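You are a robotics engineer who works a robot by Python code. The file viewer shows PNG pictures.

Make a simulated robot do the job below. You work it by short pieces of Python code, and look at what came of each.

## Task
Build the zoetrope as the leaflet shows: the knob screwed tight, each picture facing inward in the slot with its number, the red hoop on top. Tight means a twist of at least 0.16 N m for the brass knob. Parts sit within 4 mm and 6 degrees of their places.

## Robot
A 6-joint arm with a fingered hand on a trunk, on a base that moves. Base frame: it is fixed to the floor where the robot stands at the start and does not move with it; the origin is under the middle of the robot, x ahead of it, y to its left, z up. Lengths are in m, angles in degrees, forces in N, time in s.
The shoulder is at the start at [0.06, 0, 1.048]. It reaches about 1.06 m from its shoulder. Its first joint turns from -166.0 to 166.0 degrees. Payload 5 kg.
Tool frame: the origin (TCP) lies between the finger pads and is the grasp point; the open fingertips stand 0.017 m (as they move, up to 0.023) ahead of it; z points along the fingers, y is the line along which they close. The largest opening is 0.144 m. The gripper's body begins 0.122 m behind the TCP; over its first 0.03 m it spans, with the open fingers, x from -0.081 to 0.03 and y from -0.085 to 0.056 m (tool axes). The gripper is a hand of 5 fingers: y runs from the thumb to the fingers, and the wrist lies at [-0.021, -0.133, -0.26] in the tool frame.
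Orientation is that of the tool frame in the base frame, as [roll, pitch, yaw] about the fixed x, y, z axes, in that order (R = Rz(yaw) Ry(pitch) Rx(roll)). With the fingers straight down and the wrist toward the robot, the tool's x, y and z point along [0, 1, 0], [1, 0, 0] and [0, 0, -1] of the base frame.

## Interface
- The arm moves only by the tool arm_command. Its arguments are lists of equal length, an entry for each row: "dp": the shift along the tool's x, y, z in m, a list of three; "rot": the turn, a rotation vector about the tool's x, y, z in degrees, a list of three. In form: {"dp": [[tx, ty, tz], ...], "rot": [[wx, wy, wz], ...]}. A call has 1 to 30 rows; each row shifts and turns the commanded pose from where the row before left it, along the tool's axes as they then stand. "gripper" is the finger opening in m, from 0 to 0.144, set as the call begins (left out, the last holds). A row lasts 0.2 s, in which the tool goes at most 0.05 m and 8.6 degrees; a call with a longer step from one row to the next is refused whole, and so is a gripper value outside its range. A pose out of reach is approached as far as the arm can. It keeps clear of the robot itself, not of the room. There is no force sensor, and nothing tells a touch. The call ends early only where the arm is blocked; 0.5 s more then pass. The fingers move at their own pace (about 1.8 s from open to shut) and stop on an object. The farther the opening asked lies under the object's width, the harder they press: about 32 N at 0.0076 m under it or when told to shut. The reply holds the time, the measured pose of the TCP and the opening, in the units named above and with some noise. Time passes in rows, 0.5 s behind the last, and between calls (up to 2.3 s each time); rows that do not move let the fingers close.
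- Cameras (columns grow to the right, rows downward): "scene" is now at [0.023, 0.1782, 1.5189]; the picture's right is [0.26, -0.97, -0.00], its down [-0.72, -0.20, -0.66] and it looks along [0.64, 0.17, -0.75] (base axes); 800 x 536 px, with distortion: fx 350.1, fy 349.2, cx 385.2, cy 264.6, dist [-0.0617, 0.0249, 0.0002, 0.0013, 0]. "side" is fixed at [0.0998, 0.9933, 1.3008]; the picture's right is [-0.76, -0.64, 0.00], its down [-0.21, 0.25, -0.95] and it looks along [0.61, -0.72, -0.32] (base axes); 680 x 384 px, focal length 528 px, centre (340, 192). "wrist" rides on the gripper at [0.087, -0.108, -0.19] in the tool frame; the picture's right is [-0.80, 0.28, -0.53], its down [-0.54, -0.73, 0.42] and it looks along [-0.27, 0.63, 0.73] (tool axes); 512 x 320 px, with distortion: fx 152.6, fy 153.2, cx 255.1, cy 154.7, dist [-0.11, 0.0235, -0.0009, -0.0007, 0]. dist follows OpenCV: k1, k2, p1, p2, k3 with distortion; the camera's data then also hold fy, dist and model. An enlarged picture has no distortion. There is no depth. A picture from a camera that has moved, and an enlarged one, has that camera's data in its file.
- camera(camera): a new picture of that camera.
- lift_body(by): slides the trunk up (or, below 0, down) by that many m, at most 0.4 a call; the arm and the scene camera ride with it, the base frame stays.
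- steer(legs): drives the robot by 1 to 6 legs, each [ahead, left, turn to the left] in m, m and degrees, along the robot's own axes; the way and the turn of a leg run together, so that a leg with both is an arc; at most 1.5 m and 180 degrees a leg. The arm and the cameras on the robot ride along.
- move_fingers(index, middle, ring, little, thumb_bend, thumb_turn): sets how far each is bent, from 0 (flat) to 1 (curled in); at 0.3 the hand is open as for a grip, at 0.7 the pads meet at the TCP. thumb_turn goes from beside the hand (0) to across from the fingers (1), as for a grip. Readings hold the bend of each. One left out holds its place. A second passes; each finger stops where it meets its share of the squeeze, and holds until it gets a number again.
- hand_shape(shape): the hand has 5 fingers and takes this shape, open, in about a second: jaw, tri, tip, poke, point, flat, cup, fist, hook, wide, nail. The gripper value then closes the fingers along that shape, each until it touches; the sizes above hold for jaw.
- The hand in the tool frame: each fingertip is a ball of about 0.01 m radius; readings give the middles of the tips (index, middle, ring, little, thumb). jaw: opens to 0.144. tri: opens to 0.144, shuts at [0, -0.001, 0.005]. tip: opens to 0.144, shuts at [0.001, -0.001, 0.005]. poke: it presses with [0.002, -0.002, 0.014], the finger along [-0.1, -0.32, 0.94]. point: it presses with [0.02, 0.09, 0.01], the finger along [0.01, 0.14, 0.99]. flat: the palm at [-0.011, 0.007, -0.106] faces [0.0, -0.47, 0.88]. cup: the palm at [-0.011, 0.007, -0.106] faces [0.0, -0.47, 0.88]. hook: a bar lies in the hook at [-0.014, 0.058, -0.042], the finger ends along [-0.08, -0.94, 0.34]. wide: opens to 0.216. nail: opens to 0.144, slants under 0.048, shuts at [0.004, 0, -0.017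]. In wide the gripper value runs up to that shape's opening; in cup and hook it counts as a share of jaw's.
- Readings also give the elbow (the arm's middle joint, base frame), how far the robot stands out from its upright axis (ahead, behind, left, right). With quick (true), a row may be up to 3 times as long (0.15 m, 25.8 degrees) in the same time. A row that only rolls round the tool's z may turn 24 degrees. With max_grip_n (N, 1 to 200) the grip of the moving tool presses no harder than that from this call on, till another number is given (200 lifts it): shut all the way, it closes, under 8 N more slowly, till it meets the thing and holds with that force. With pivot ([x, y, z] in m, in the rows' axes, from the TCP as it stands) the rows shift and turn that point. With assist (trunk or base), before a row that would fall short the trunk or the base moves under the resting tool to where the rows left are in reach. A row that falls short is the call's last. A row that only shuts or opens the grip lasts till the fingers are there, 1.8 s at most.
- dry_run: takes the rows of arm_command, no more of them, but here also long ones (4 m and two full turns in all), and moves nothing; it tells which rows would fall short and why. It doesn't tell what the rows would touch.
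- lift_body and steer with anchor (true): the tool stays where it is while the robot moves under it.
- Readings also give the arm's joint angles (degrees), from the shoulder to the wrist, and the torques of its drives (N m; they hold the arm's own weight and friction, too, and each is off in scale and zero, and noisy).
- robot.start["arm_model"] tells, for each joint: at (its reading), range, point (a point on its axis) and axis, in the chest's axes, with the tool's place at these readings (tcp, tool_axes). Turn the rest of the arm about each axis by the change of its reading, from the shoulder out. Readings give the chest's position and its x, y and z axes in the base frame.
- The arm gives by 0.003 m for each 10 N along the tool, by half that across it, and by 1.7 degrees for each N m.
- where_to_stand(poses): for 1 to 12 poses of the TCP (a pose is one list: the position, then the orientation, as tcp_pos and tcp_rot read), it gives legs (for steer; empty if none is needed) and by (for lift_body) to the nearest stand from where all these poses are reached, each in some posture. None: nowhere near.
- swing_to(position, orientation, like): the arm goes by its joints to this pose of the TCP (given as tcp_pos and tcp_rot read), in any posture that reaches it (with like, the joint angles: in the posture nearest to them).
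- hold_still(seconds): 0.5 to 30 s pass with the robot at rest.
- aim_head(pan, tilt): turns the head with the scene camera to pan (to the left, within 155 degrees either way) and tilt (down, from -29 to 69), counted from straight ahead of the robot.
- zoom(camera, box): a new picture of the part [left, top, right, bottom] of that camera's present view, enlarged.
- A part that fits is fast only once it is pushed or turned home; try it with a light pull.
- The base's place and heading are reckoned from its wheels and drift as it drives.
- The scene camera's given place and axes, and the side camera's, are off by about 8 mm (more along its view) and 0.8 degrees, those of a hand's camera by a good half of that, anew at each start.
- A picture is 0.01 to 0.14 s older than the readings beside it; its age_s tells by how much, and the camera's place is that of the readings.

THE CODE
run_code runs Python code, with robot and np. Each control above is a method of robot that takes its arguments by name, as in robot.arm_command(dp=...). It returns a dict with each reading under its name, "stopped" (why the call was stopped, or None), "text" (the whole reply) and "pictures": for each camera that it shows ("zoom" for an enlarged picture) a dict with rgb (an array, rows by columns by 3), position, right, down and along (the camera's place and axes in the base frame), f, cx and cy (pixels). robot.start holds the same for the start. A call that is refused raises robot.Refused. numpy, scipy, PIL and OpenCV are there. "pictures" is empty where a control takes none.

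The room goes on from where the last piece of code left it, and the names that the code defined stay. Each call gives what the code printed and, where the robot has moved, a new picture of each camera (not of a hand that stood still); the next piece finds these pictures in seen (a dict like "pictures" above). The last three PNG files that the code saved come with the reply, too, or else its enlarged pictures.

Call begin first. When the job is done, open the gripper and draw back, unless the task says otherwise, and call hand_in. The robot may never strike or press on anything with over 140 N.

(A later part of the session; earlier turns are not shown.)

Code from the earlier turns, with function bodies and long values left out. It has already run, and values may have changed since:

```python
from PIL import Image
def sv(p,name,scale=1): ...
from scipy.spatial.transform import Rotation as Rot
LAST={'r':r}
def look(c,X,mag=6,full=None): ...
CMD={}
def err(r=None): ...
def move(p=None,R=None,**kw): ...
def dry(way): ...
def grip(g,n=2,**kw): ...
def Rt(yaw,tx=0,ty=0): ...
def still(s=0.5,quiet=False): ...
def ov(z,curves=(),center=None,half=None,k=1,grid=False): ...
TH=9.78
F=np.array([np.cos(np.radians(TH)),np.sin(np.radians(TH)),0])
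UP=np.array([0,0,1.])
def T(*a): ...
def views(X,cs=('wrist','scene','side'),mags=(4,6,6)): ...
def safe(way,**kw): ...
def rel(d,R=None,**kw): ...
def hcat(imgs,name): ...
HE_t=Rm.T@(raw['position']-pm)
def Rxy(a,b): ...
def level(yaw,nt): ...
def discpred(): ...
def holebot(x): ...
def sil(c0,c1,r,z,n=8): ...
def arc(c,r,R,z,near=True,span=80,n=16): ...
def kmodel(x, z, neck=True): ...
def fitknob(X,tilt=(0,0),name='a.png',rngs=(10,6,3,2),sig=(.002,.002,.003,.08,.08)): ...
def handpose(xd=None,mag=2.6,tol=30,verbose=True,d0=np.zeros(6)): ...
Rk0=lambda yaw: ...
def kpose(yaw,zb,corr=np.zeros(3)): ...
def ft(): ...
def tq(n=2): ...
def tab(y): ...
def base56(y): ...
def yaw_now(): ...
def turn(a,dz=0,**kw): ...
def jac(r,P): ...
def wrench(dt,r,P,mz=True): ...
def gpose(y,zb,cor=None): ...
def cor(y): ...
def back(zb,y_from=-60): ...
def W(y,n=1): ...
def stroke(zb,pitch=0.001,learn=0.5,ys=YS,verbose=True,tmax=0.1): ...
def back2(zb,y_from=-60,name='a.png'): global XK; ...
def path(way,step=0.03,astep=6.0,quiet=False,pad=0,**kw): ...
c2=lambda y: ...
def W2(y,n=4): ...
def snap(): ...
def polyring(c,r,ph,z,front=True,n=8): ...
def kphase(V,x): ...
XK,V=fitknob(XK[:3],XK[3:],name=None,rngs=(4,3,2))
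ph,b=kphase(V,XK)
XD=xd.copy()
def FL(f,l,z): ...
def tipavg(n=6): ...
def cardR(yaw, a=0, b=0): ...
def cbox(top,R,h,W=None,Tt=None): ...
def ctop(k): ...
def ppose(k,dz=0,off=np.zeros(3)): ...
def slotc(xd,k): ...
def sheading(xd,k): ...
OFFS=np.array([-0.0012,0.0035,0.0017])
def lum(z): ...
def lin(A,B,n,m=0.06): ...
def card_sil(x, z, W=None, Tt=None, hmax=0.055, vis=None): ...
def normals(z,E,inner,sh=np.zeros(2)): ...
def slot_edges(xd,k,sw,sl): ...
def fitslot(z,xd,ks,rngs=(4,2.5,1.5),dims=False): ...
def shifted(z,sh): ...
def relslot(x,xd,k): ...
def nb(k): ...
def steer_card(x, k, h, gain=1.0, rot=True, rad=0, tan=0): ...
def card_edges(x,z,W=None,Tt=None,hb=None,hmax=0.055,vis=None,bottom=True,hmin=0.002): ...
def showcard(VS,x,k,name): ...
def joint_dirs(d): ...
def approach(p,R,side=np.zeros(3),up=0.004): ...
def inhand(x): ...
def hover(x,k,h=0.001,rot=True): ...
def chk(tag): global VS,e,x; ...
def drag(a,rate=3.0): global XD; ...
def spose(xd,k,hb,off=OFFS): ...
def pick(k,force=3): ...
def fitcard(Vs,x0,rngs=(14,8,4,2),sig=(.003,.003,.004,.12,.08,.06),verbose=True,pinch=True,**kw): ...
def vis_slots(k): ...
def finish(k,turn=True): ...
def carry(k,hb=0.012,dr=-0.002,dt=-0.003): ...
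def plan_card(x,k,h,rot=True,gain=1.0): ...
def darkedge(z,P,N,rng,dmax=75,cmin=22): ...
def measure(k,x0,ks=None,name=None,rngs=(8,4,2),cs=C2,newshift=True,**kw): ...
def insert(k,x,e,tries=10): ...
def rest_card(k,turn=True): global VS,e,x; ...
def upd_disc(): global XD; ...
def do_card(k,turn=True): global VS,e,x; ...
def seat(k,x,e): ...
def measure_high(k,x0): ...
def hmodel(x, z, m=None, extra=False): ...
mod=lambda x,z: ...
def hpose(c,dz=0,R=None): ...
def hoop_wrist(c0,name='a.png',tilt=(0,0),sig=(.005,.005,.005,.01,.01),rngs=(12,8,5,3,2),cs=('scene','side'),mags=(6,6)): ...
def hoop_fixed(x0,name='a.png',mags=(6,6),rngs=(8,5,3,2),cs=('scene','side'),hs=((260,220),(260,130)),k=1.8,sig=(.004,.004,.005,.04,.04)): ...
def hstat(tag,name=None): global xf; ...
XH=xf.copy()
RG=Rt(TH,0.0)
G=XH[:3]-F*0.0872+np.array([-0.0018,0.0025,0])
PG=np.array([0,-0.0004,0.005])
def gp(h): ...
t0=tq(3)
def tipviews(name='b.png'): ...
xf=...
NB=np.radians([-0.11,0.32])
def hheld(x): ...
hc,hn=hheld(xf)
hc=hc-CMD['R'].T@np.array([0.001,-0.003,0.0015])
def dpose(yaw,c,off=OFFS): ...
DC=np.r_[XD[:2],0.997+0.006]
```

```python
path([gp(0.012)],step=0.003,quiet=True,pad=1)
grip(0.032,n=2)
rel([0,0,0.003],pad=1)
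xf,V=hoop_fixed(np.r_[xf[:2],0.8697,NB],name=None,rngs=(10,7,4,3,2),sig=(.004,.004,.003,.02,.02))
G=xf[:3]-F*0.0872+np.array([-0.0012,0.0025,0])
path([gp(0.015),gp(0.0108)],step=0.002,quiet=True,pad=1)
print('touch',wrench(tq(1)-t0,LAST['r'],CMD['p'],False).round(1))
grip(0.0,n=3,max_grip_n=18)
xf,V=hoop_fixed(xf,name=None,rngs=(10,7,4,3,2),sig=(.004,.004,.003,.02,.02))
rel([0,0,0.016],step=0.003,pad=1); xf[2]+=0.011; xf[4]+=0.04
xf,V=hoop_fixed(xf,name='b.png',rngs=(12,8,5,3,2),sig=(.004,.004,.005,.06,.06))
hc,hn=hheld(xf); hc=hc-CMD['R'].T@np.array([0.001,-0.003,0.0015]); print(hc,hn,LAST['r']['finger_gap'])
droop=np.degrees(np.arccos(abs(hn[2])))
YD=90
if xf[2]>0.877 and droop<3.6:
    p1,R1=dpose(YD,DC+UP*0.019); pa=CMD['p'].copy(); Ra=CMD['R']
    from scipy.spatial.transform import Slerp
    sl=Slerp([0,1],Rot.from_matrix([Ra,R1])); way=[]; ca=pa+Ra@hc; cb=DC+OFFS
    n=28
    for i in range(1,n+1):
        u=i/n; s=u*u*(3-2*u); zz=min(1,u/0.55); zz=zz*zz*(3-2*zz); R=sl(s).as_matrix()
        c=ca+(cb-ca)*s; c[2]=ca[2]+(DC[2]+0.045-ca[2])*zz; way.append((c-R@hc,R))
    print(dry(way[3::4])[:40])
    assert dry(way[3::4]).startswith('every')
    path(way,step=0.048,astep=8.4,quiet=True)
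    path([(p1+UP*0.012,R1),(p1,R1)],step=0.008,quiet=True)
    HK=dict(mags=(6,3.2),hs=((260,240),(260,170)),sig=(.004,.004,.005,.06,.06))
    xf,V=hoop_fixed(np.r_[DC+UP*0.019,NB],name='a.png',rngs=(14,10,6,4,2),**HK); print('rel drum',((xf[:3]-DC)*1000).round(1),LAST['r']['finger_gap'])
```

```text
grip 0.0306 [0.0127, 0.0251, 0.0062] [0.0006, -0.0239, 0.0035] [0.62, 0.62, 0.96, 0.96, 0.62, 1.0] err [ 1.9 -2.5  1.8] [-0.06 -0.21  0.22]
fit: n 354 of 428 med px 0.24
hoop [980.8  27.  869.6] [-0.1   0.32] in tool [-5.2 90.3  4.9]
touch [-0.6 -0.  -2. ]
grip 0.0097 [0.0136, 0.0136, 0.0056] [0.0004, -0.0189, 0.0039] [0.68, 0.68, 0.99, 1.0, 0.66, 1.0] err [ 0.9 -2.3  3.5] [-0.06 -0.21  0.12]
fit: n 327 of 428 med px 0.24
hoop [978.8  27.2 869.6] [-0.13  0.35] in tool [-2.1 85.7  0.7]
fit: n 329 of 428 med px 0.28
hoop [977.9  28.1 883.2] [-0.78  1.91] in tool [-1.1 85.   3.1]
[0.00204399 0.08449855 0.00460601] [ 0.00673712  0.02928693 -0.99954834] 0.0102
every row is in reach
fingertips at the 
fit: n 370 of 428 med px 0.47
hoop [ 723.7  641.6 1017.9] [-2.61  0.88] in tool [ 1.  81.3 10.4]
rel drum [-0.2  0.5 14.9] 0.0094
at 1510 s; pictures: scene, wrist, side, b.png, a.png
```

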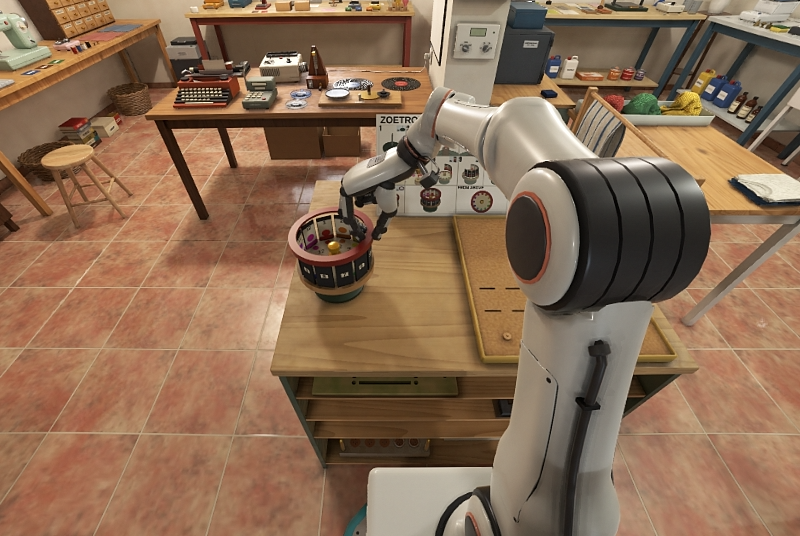

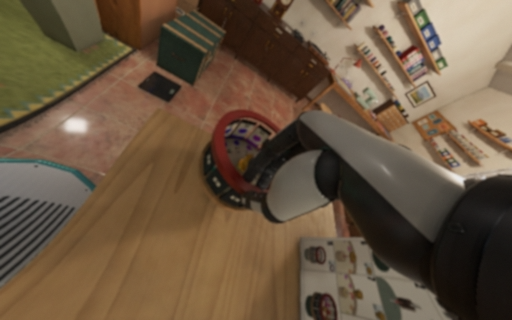

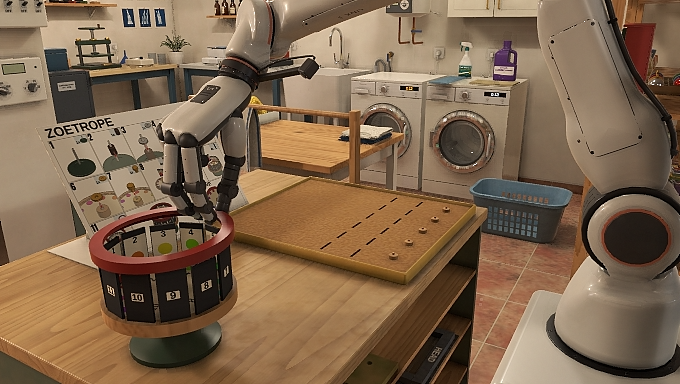

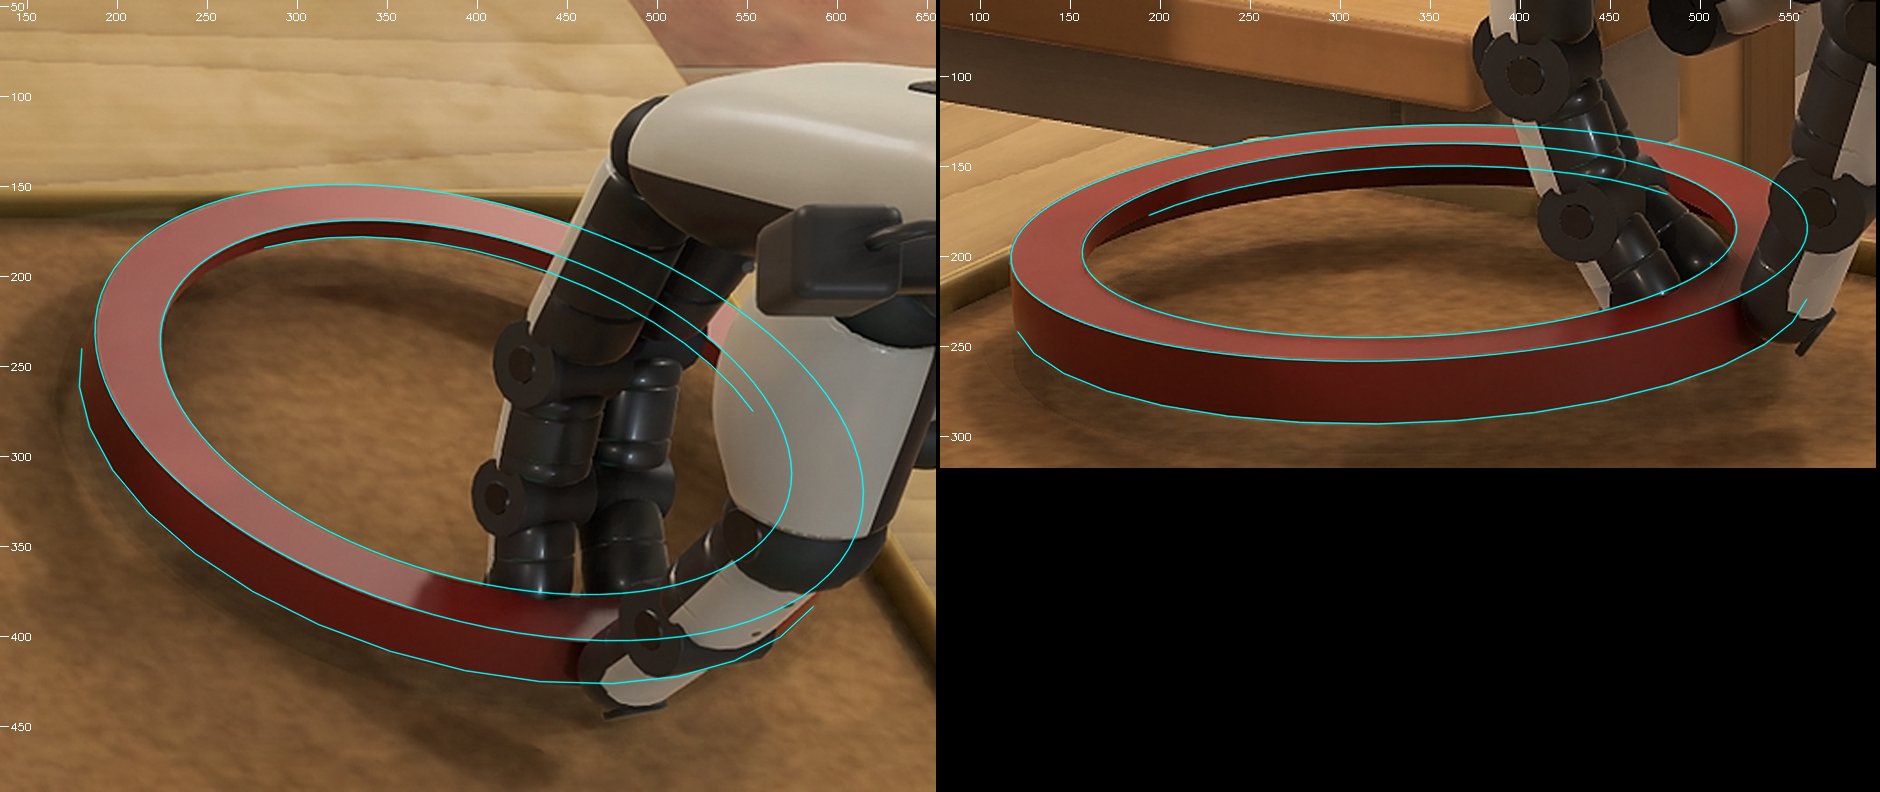

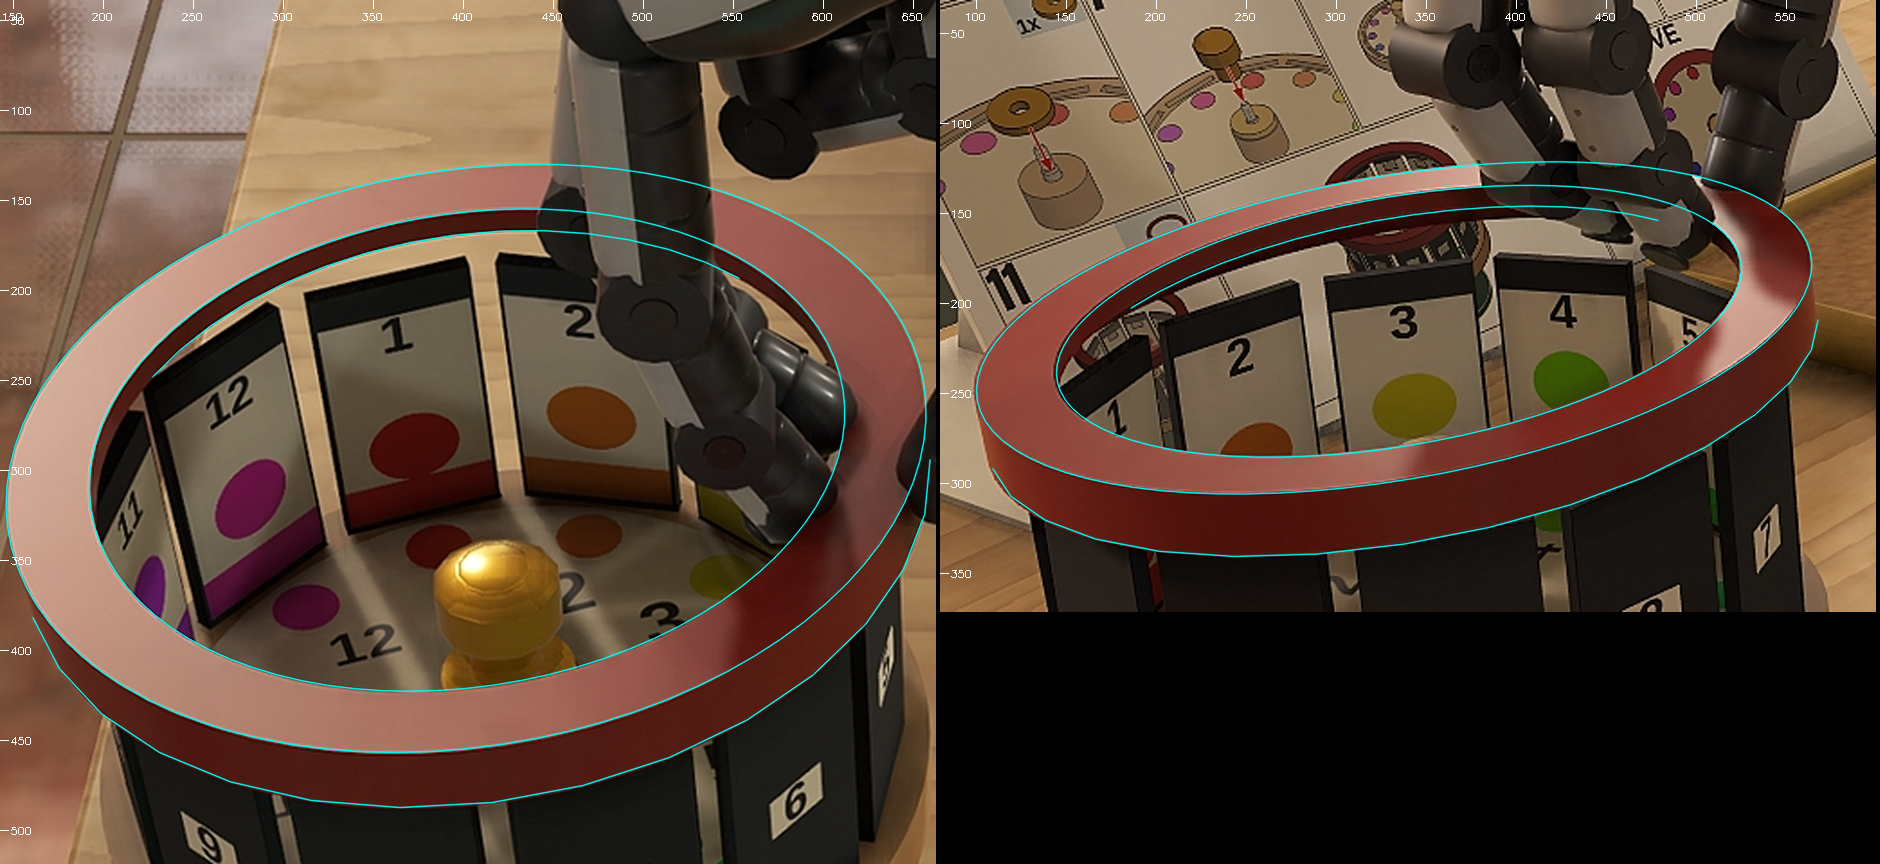

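```python
def halign(x,dz,gain=1.0):
    n=Rxy(x[3]-NB[0],x[4]-NB[1])@UP; ax=np.cross(n,UP); dR=Rot.from_rotvec(ax*gain).as_matrix()
    tgt=DC+UP*dz; move(tgt+dR@(CMD['p']-x[:3]),dR@CMD['R'],step=0.003,astep=1.3,quiet=True); return np.r_[tgt,NB]
good=True
for dz in (0.011,0.005,0.0015):
    xn=halign(xf,dz); xf,V=hoop_fixed(xn,name='a.png',rngs=(10,6,4,2),**HK); d=(xf[:3]-DC)*1000; tl=np.degrees(xf[3:]-NB)
    print('rel drum',d.round(1),tl.round(2),LAST['r']['finger_gap'])
    if np.hypot(*d[:2])>2.5 or (dz<0.01 and np.hypot(*tl)>2.0 and d[2]>dz*1000+1.5): good=False; break
if good:
    rel([0,0,-(d[2]/1000+0.0005)],step=0.002); xf,V=hoop_fixed(np.r_[DC,NB],name='a.png',rngs=(10,6,4,2),**HK); d=(xf[:3]-DC)*1000; tl=np.degrees(xf[3:]-NB); print('rel drum',d.round(1),tl.round(2))
    if abs(d[2])<2 and np.hypot(*tl)<1.5:
        grip(0.032,n=2); xf,V=hoop_fixed(np.r_[DC,NB],name='b.png',rngs=(10,6,4,2),**HK); print('released',((xf[:3]-DC)*1000).round(1),np.degrees(xf[3:]-NB).round(2))
```

```text
fit: n 374 of 428 med px 0.43
hoop [ 724.   640.7 1013.3] [-0.3  0.3] in tool [ 0.9 80.9 11. ]
rel drum [ 0.1 -0.4 10.3] [-0.19 -0.02] 0.0094
fit: n 378 of 428 med px 0.4
hoop [ 724.   641.3 1007.9] [0.   0.41] in tool [ 0.9 81.2 11.1]
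rel drum [0.  0.2 4.9] [0.11 0.09] 0.0094
fit: n 379 of 428 med px 0.32
hoop [ 724.1  640.8 1004.7] [-0.11  0.31] in tool [ 0.8 80.9 10.9]
rel drum [ 0.1 -0.3  1.7] [ 0.   -0.01] 0.0099
fit: n 372 of 428 med px 0.44
hoop [ 723.9  641.2 1002.8] [-0.04  0.27] in tool [ 0.9 81.3 10.6]
rel drum [-0.   0.1 -0.2] [ 0.07 -0.05]
grip 0.0313 [0.0119, 0.0259, 0.0059] [0.0008, -0.0277, 0.0035] [0.61, 0.61, 0.95, 0.96, 0.61, 1.0] err [ 0.3 -3.7  1. ] [-0.46  0.04 -0.11]
fit: n 387 of 428 med px 0.46
hoop [ 723.7  640.8 1002.9] [-0.13  0.35] in tool [ 1.1 81.  10.5]
released [-0.2 -0.2 -0.1] [-0.02  0.03]
at 1515 s; pictures: scene, wrist, side, a.png, b.png
```

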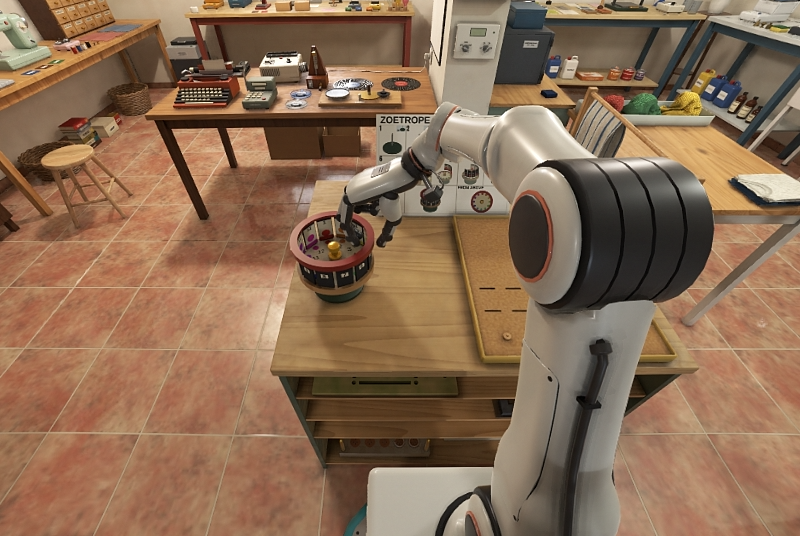

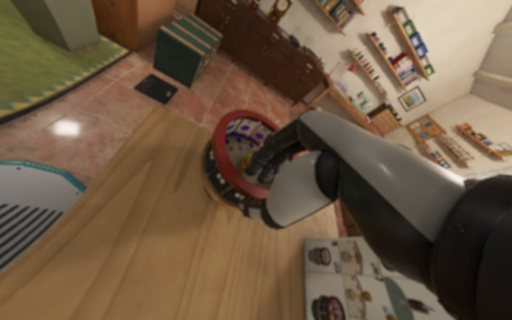

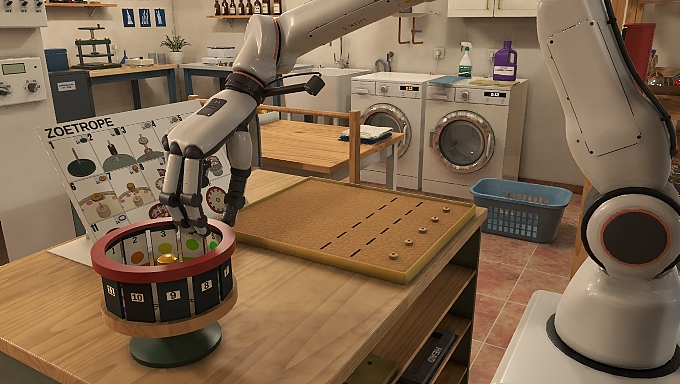

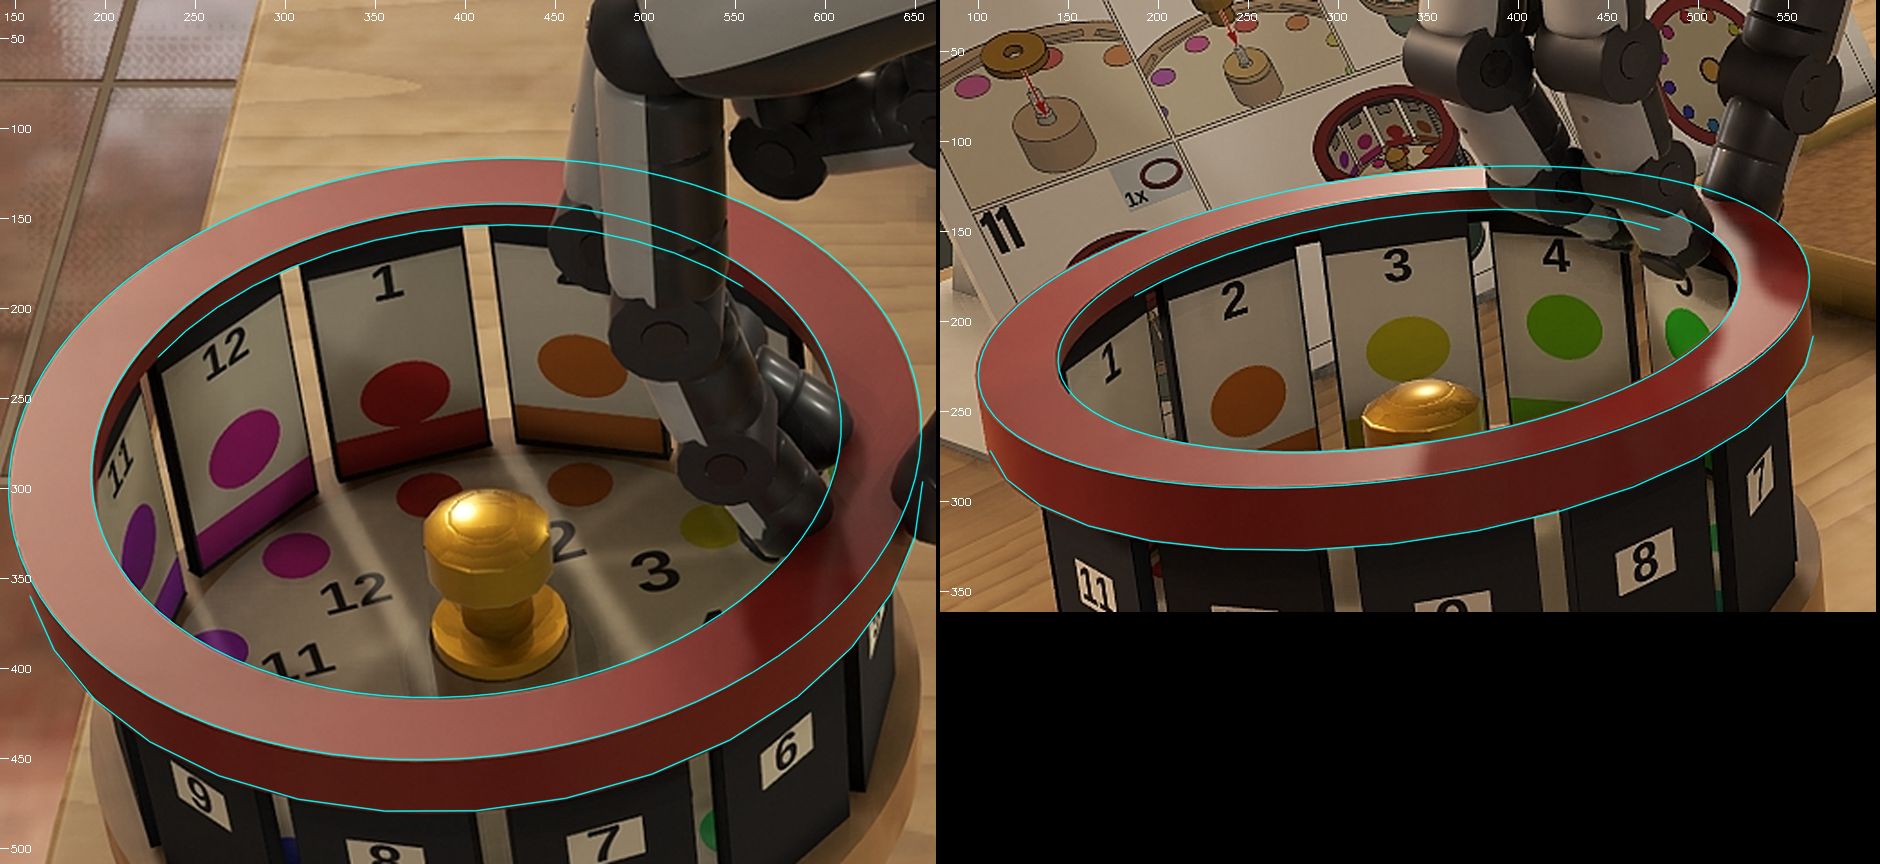

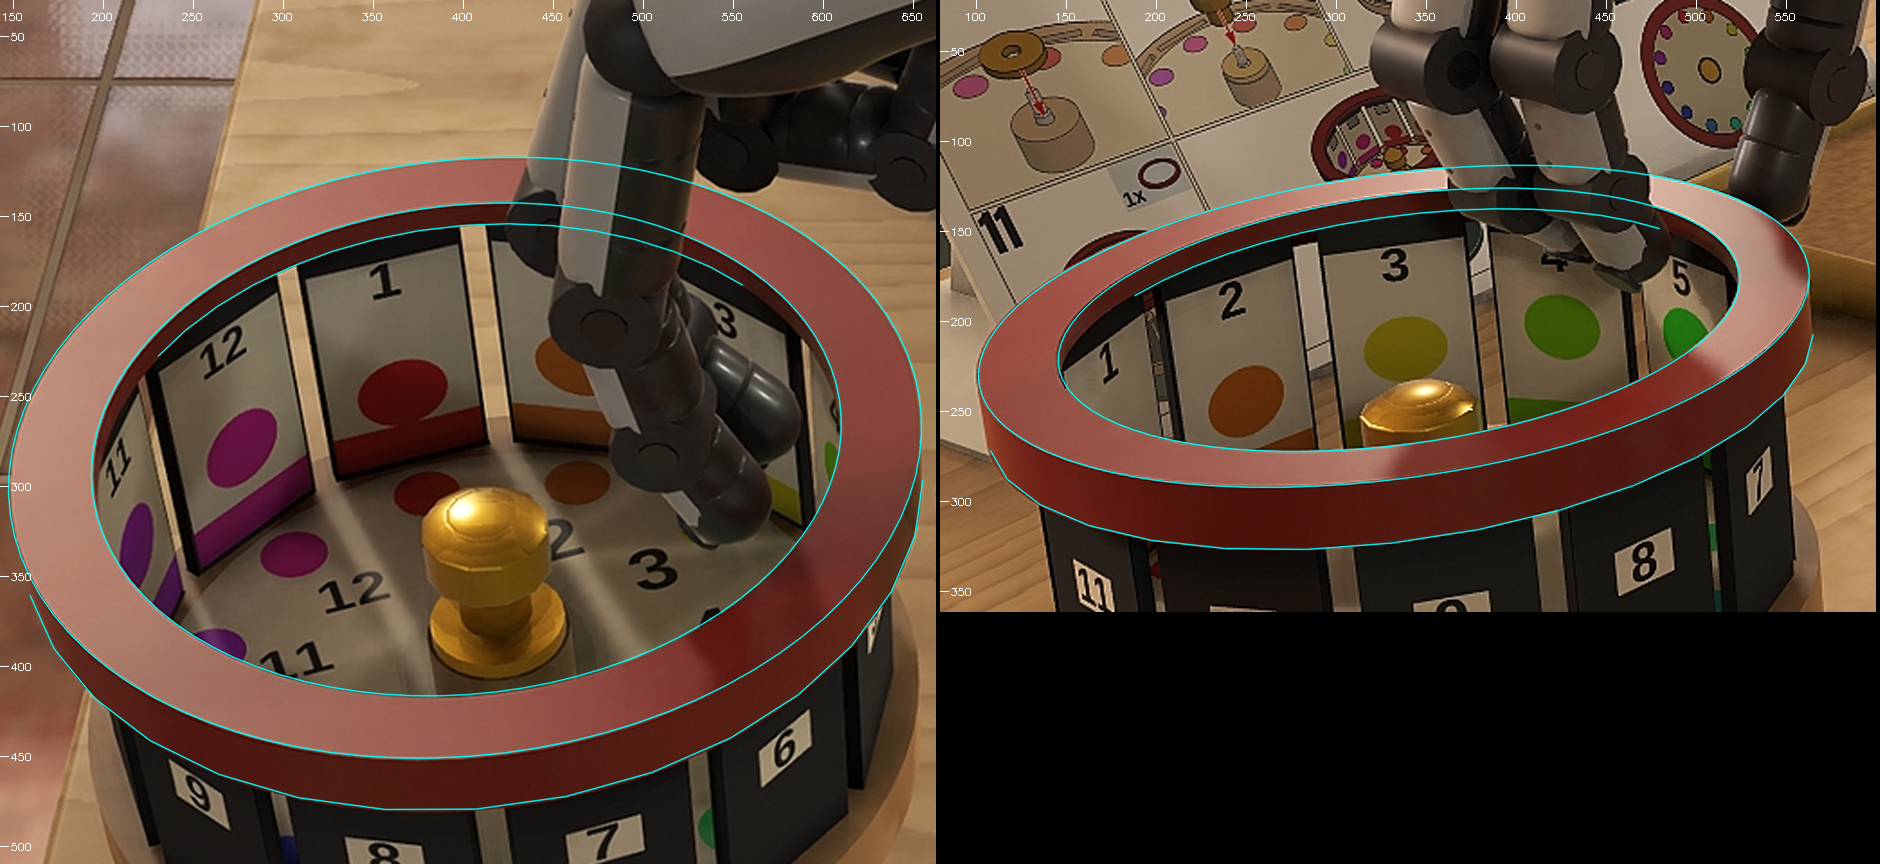

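```python
rel([0,0,0.05],step=0.008,pad=1)
Rw=Rt(60); pw=np.r_[XD[:2],1.27]-Rw@np.array(HE_t)
safe([(np.r_[CMD['p'][:2],1.09],CMD['R']),(pw,Rw)],quiet=True,pad=2); print(pw)
z=look('wrist',XD[:3]+UP*0.04,1.9); sv(z,'a.png',2.6)
grip(0.10,n=2)
safe([(FL(0.72,0.10,1.14),Rt(TH))],quiet=True,pad=2); still(3,True)
xf,V=hoop_fixed(np.r_[DC,NB],name=None,rngs=(8,5,3,2),**HK); print('hoop rel drum',((xf[:3]-DC)*1000).round(1),np.degrees(xf[3:]-NB).round(2))
upd_disc(); print((XD[:3]*1000).round(1),np.degrees(XD[5]).round(1),LAST['dots'])
V=views(XD[:3]+UP*0.0,cs=('scene','side'),mags=(4.5,1.9)); hcat([ov(V[0],[],XD[:3]+UP*0.01,(240,250),1.8),ov(V[1],[],XD[:3],(190,190),2.4)],'b.png')
z=look('scene',XK[:3]+UP*0.01,6); Image.fromarray(ov(z,[(c,1) for c in polyring(XK[:3]+[0,0,0.0157],0.0139,np.radians(ph),z)],XK[:3]+[0,0,0.012],(70,70),5.5)).save('c.png')
```

```text
[0.85316443 0.69187467 1.07919037]
grip 0.1008 [0.0131, 0.0587, 0.0056] [0.0004, -0.0608, 0.0044] [0.42, 0.43, 0.95, 0.96, 0.42, 0.99] err [ 1.9 -2.3 -0.1] [-0.31  0.06  0.2 ]
fit: n 430 of 428 med px 0.26
hoop [ 724.   640.7 1002.8] [-0.15  0.36] in tool [408.4 102.3 137.2]
hoop rel drum [ 0.  -0.4 -0.2] [-0.04  0.04]
[723.7 640.9 926. ] 391.3 (3, 0.03)
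at 1528 s; pictures: scene, wrist, side, a.png, b.png, c.png
```

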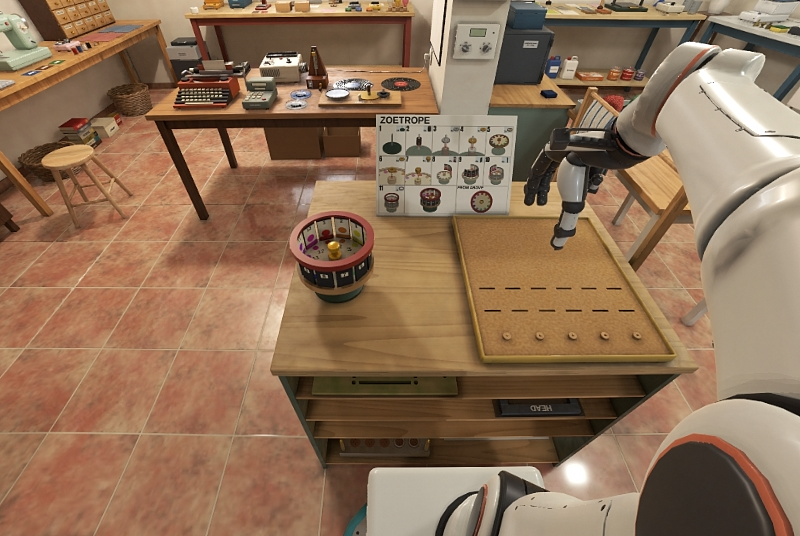

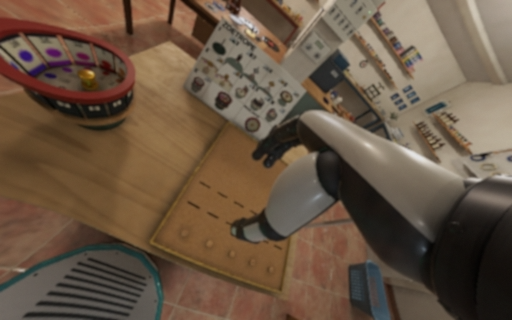

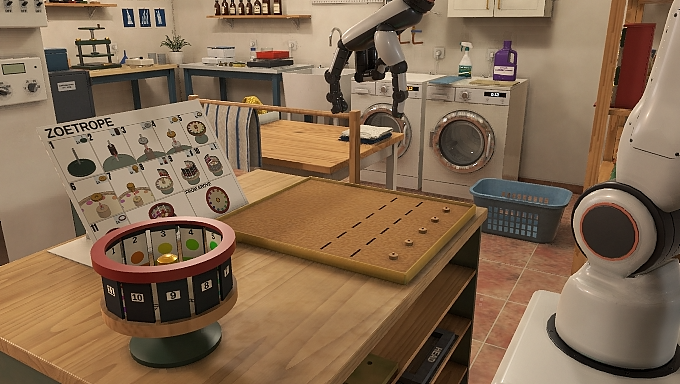

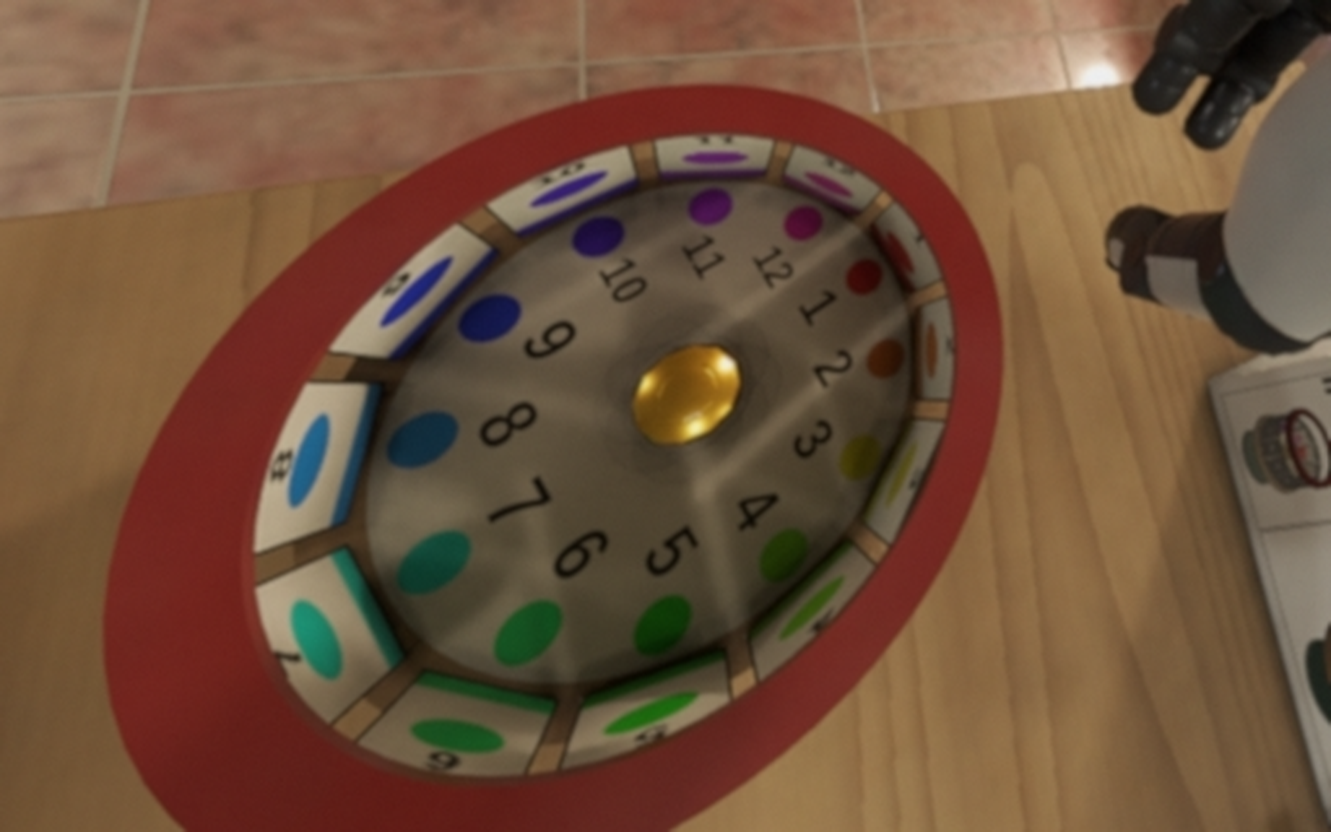

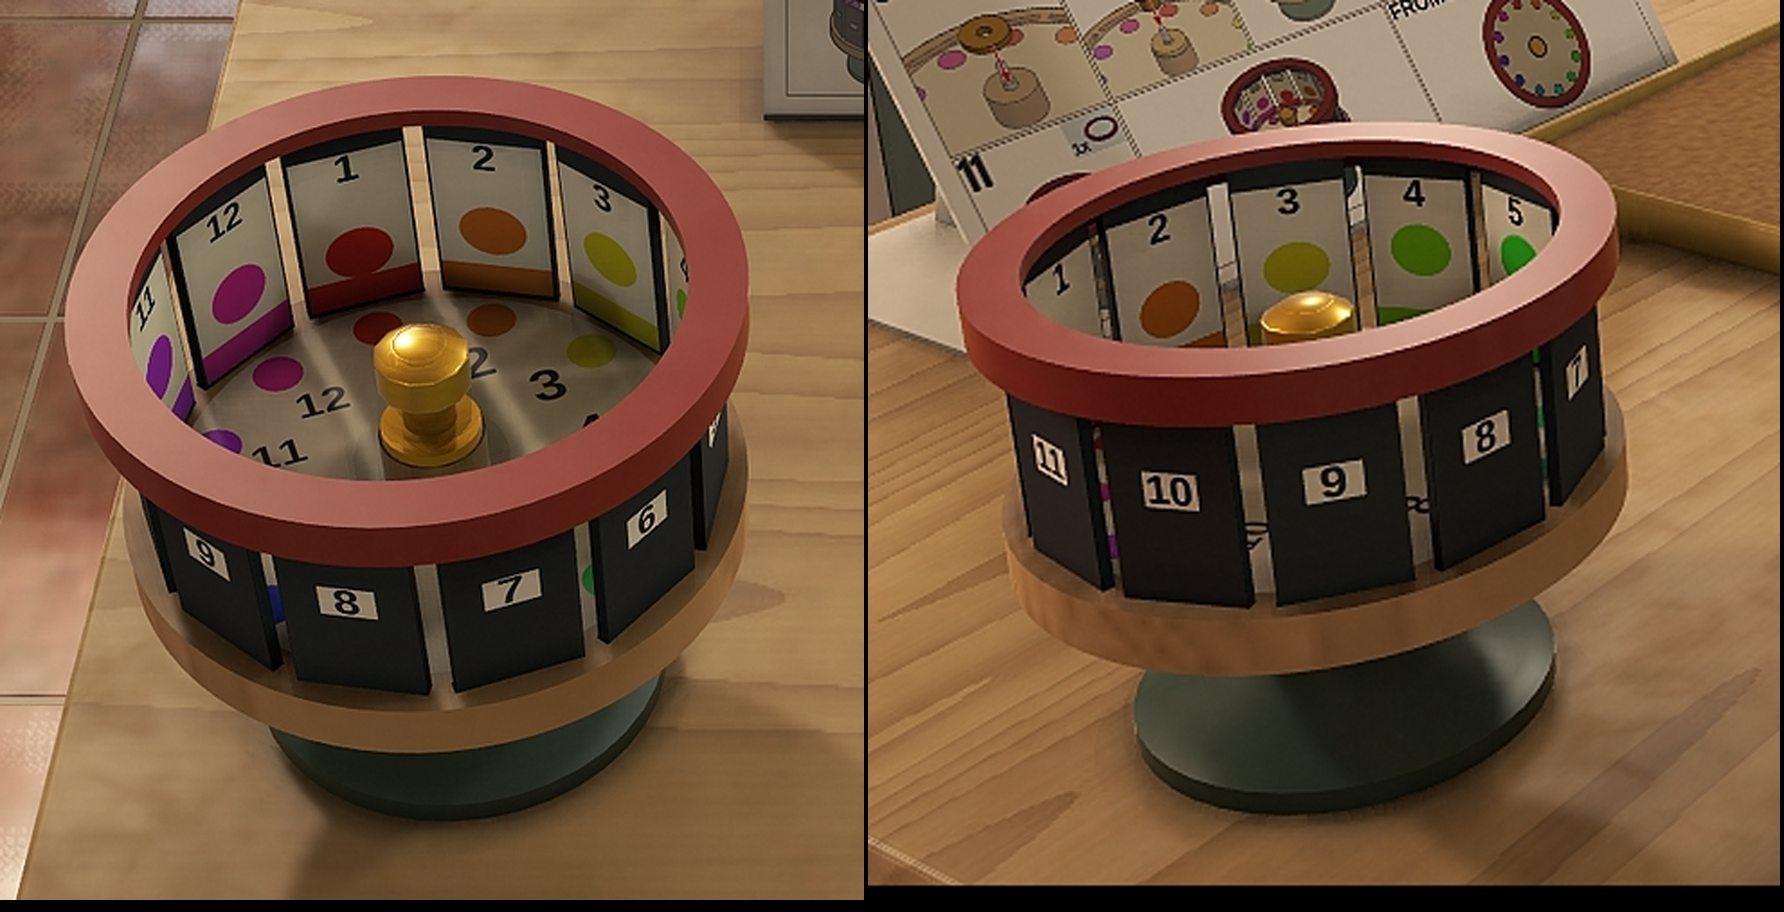

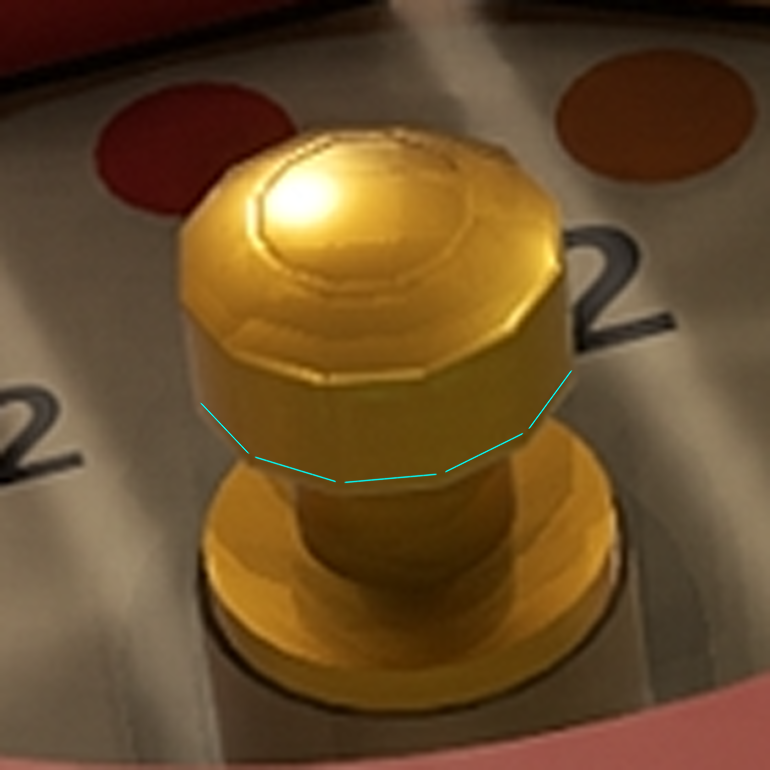

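Request:
hand_in()

```text
Handed in.
```

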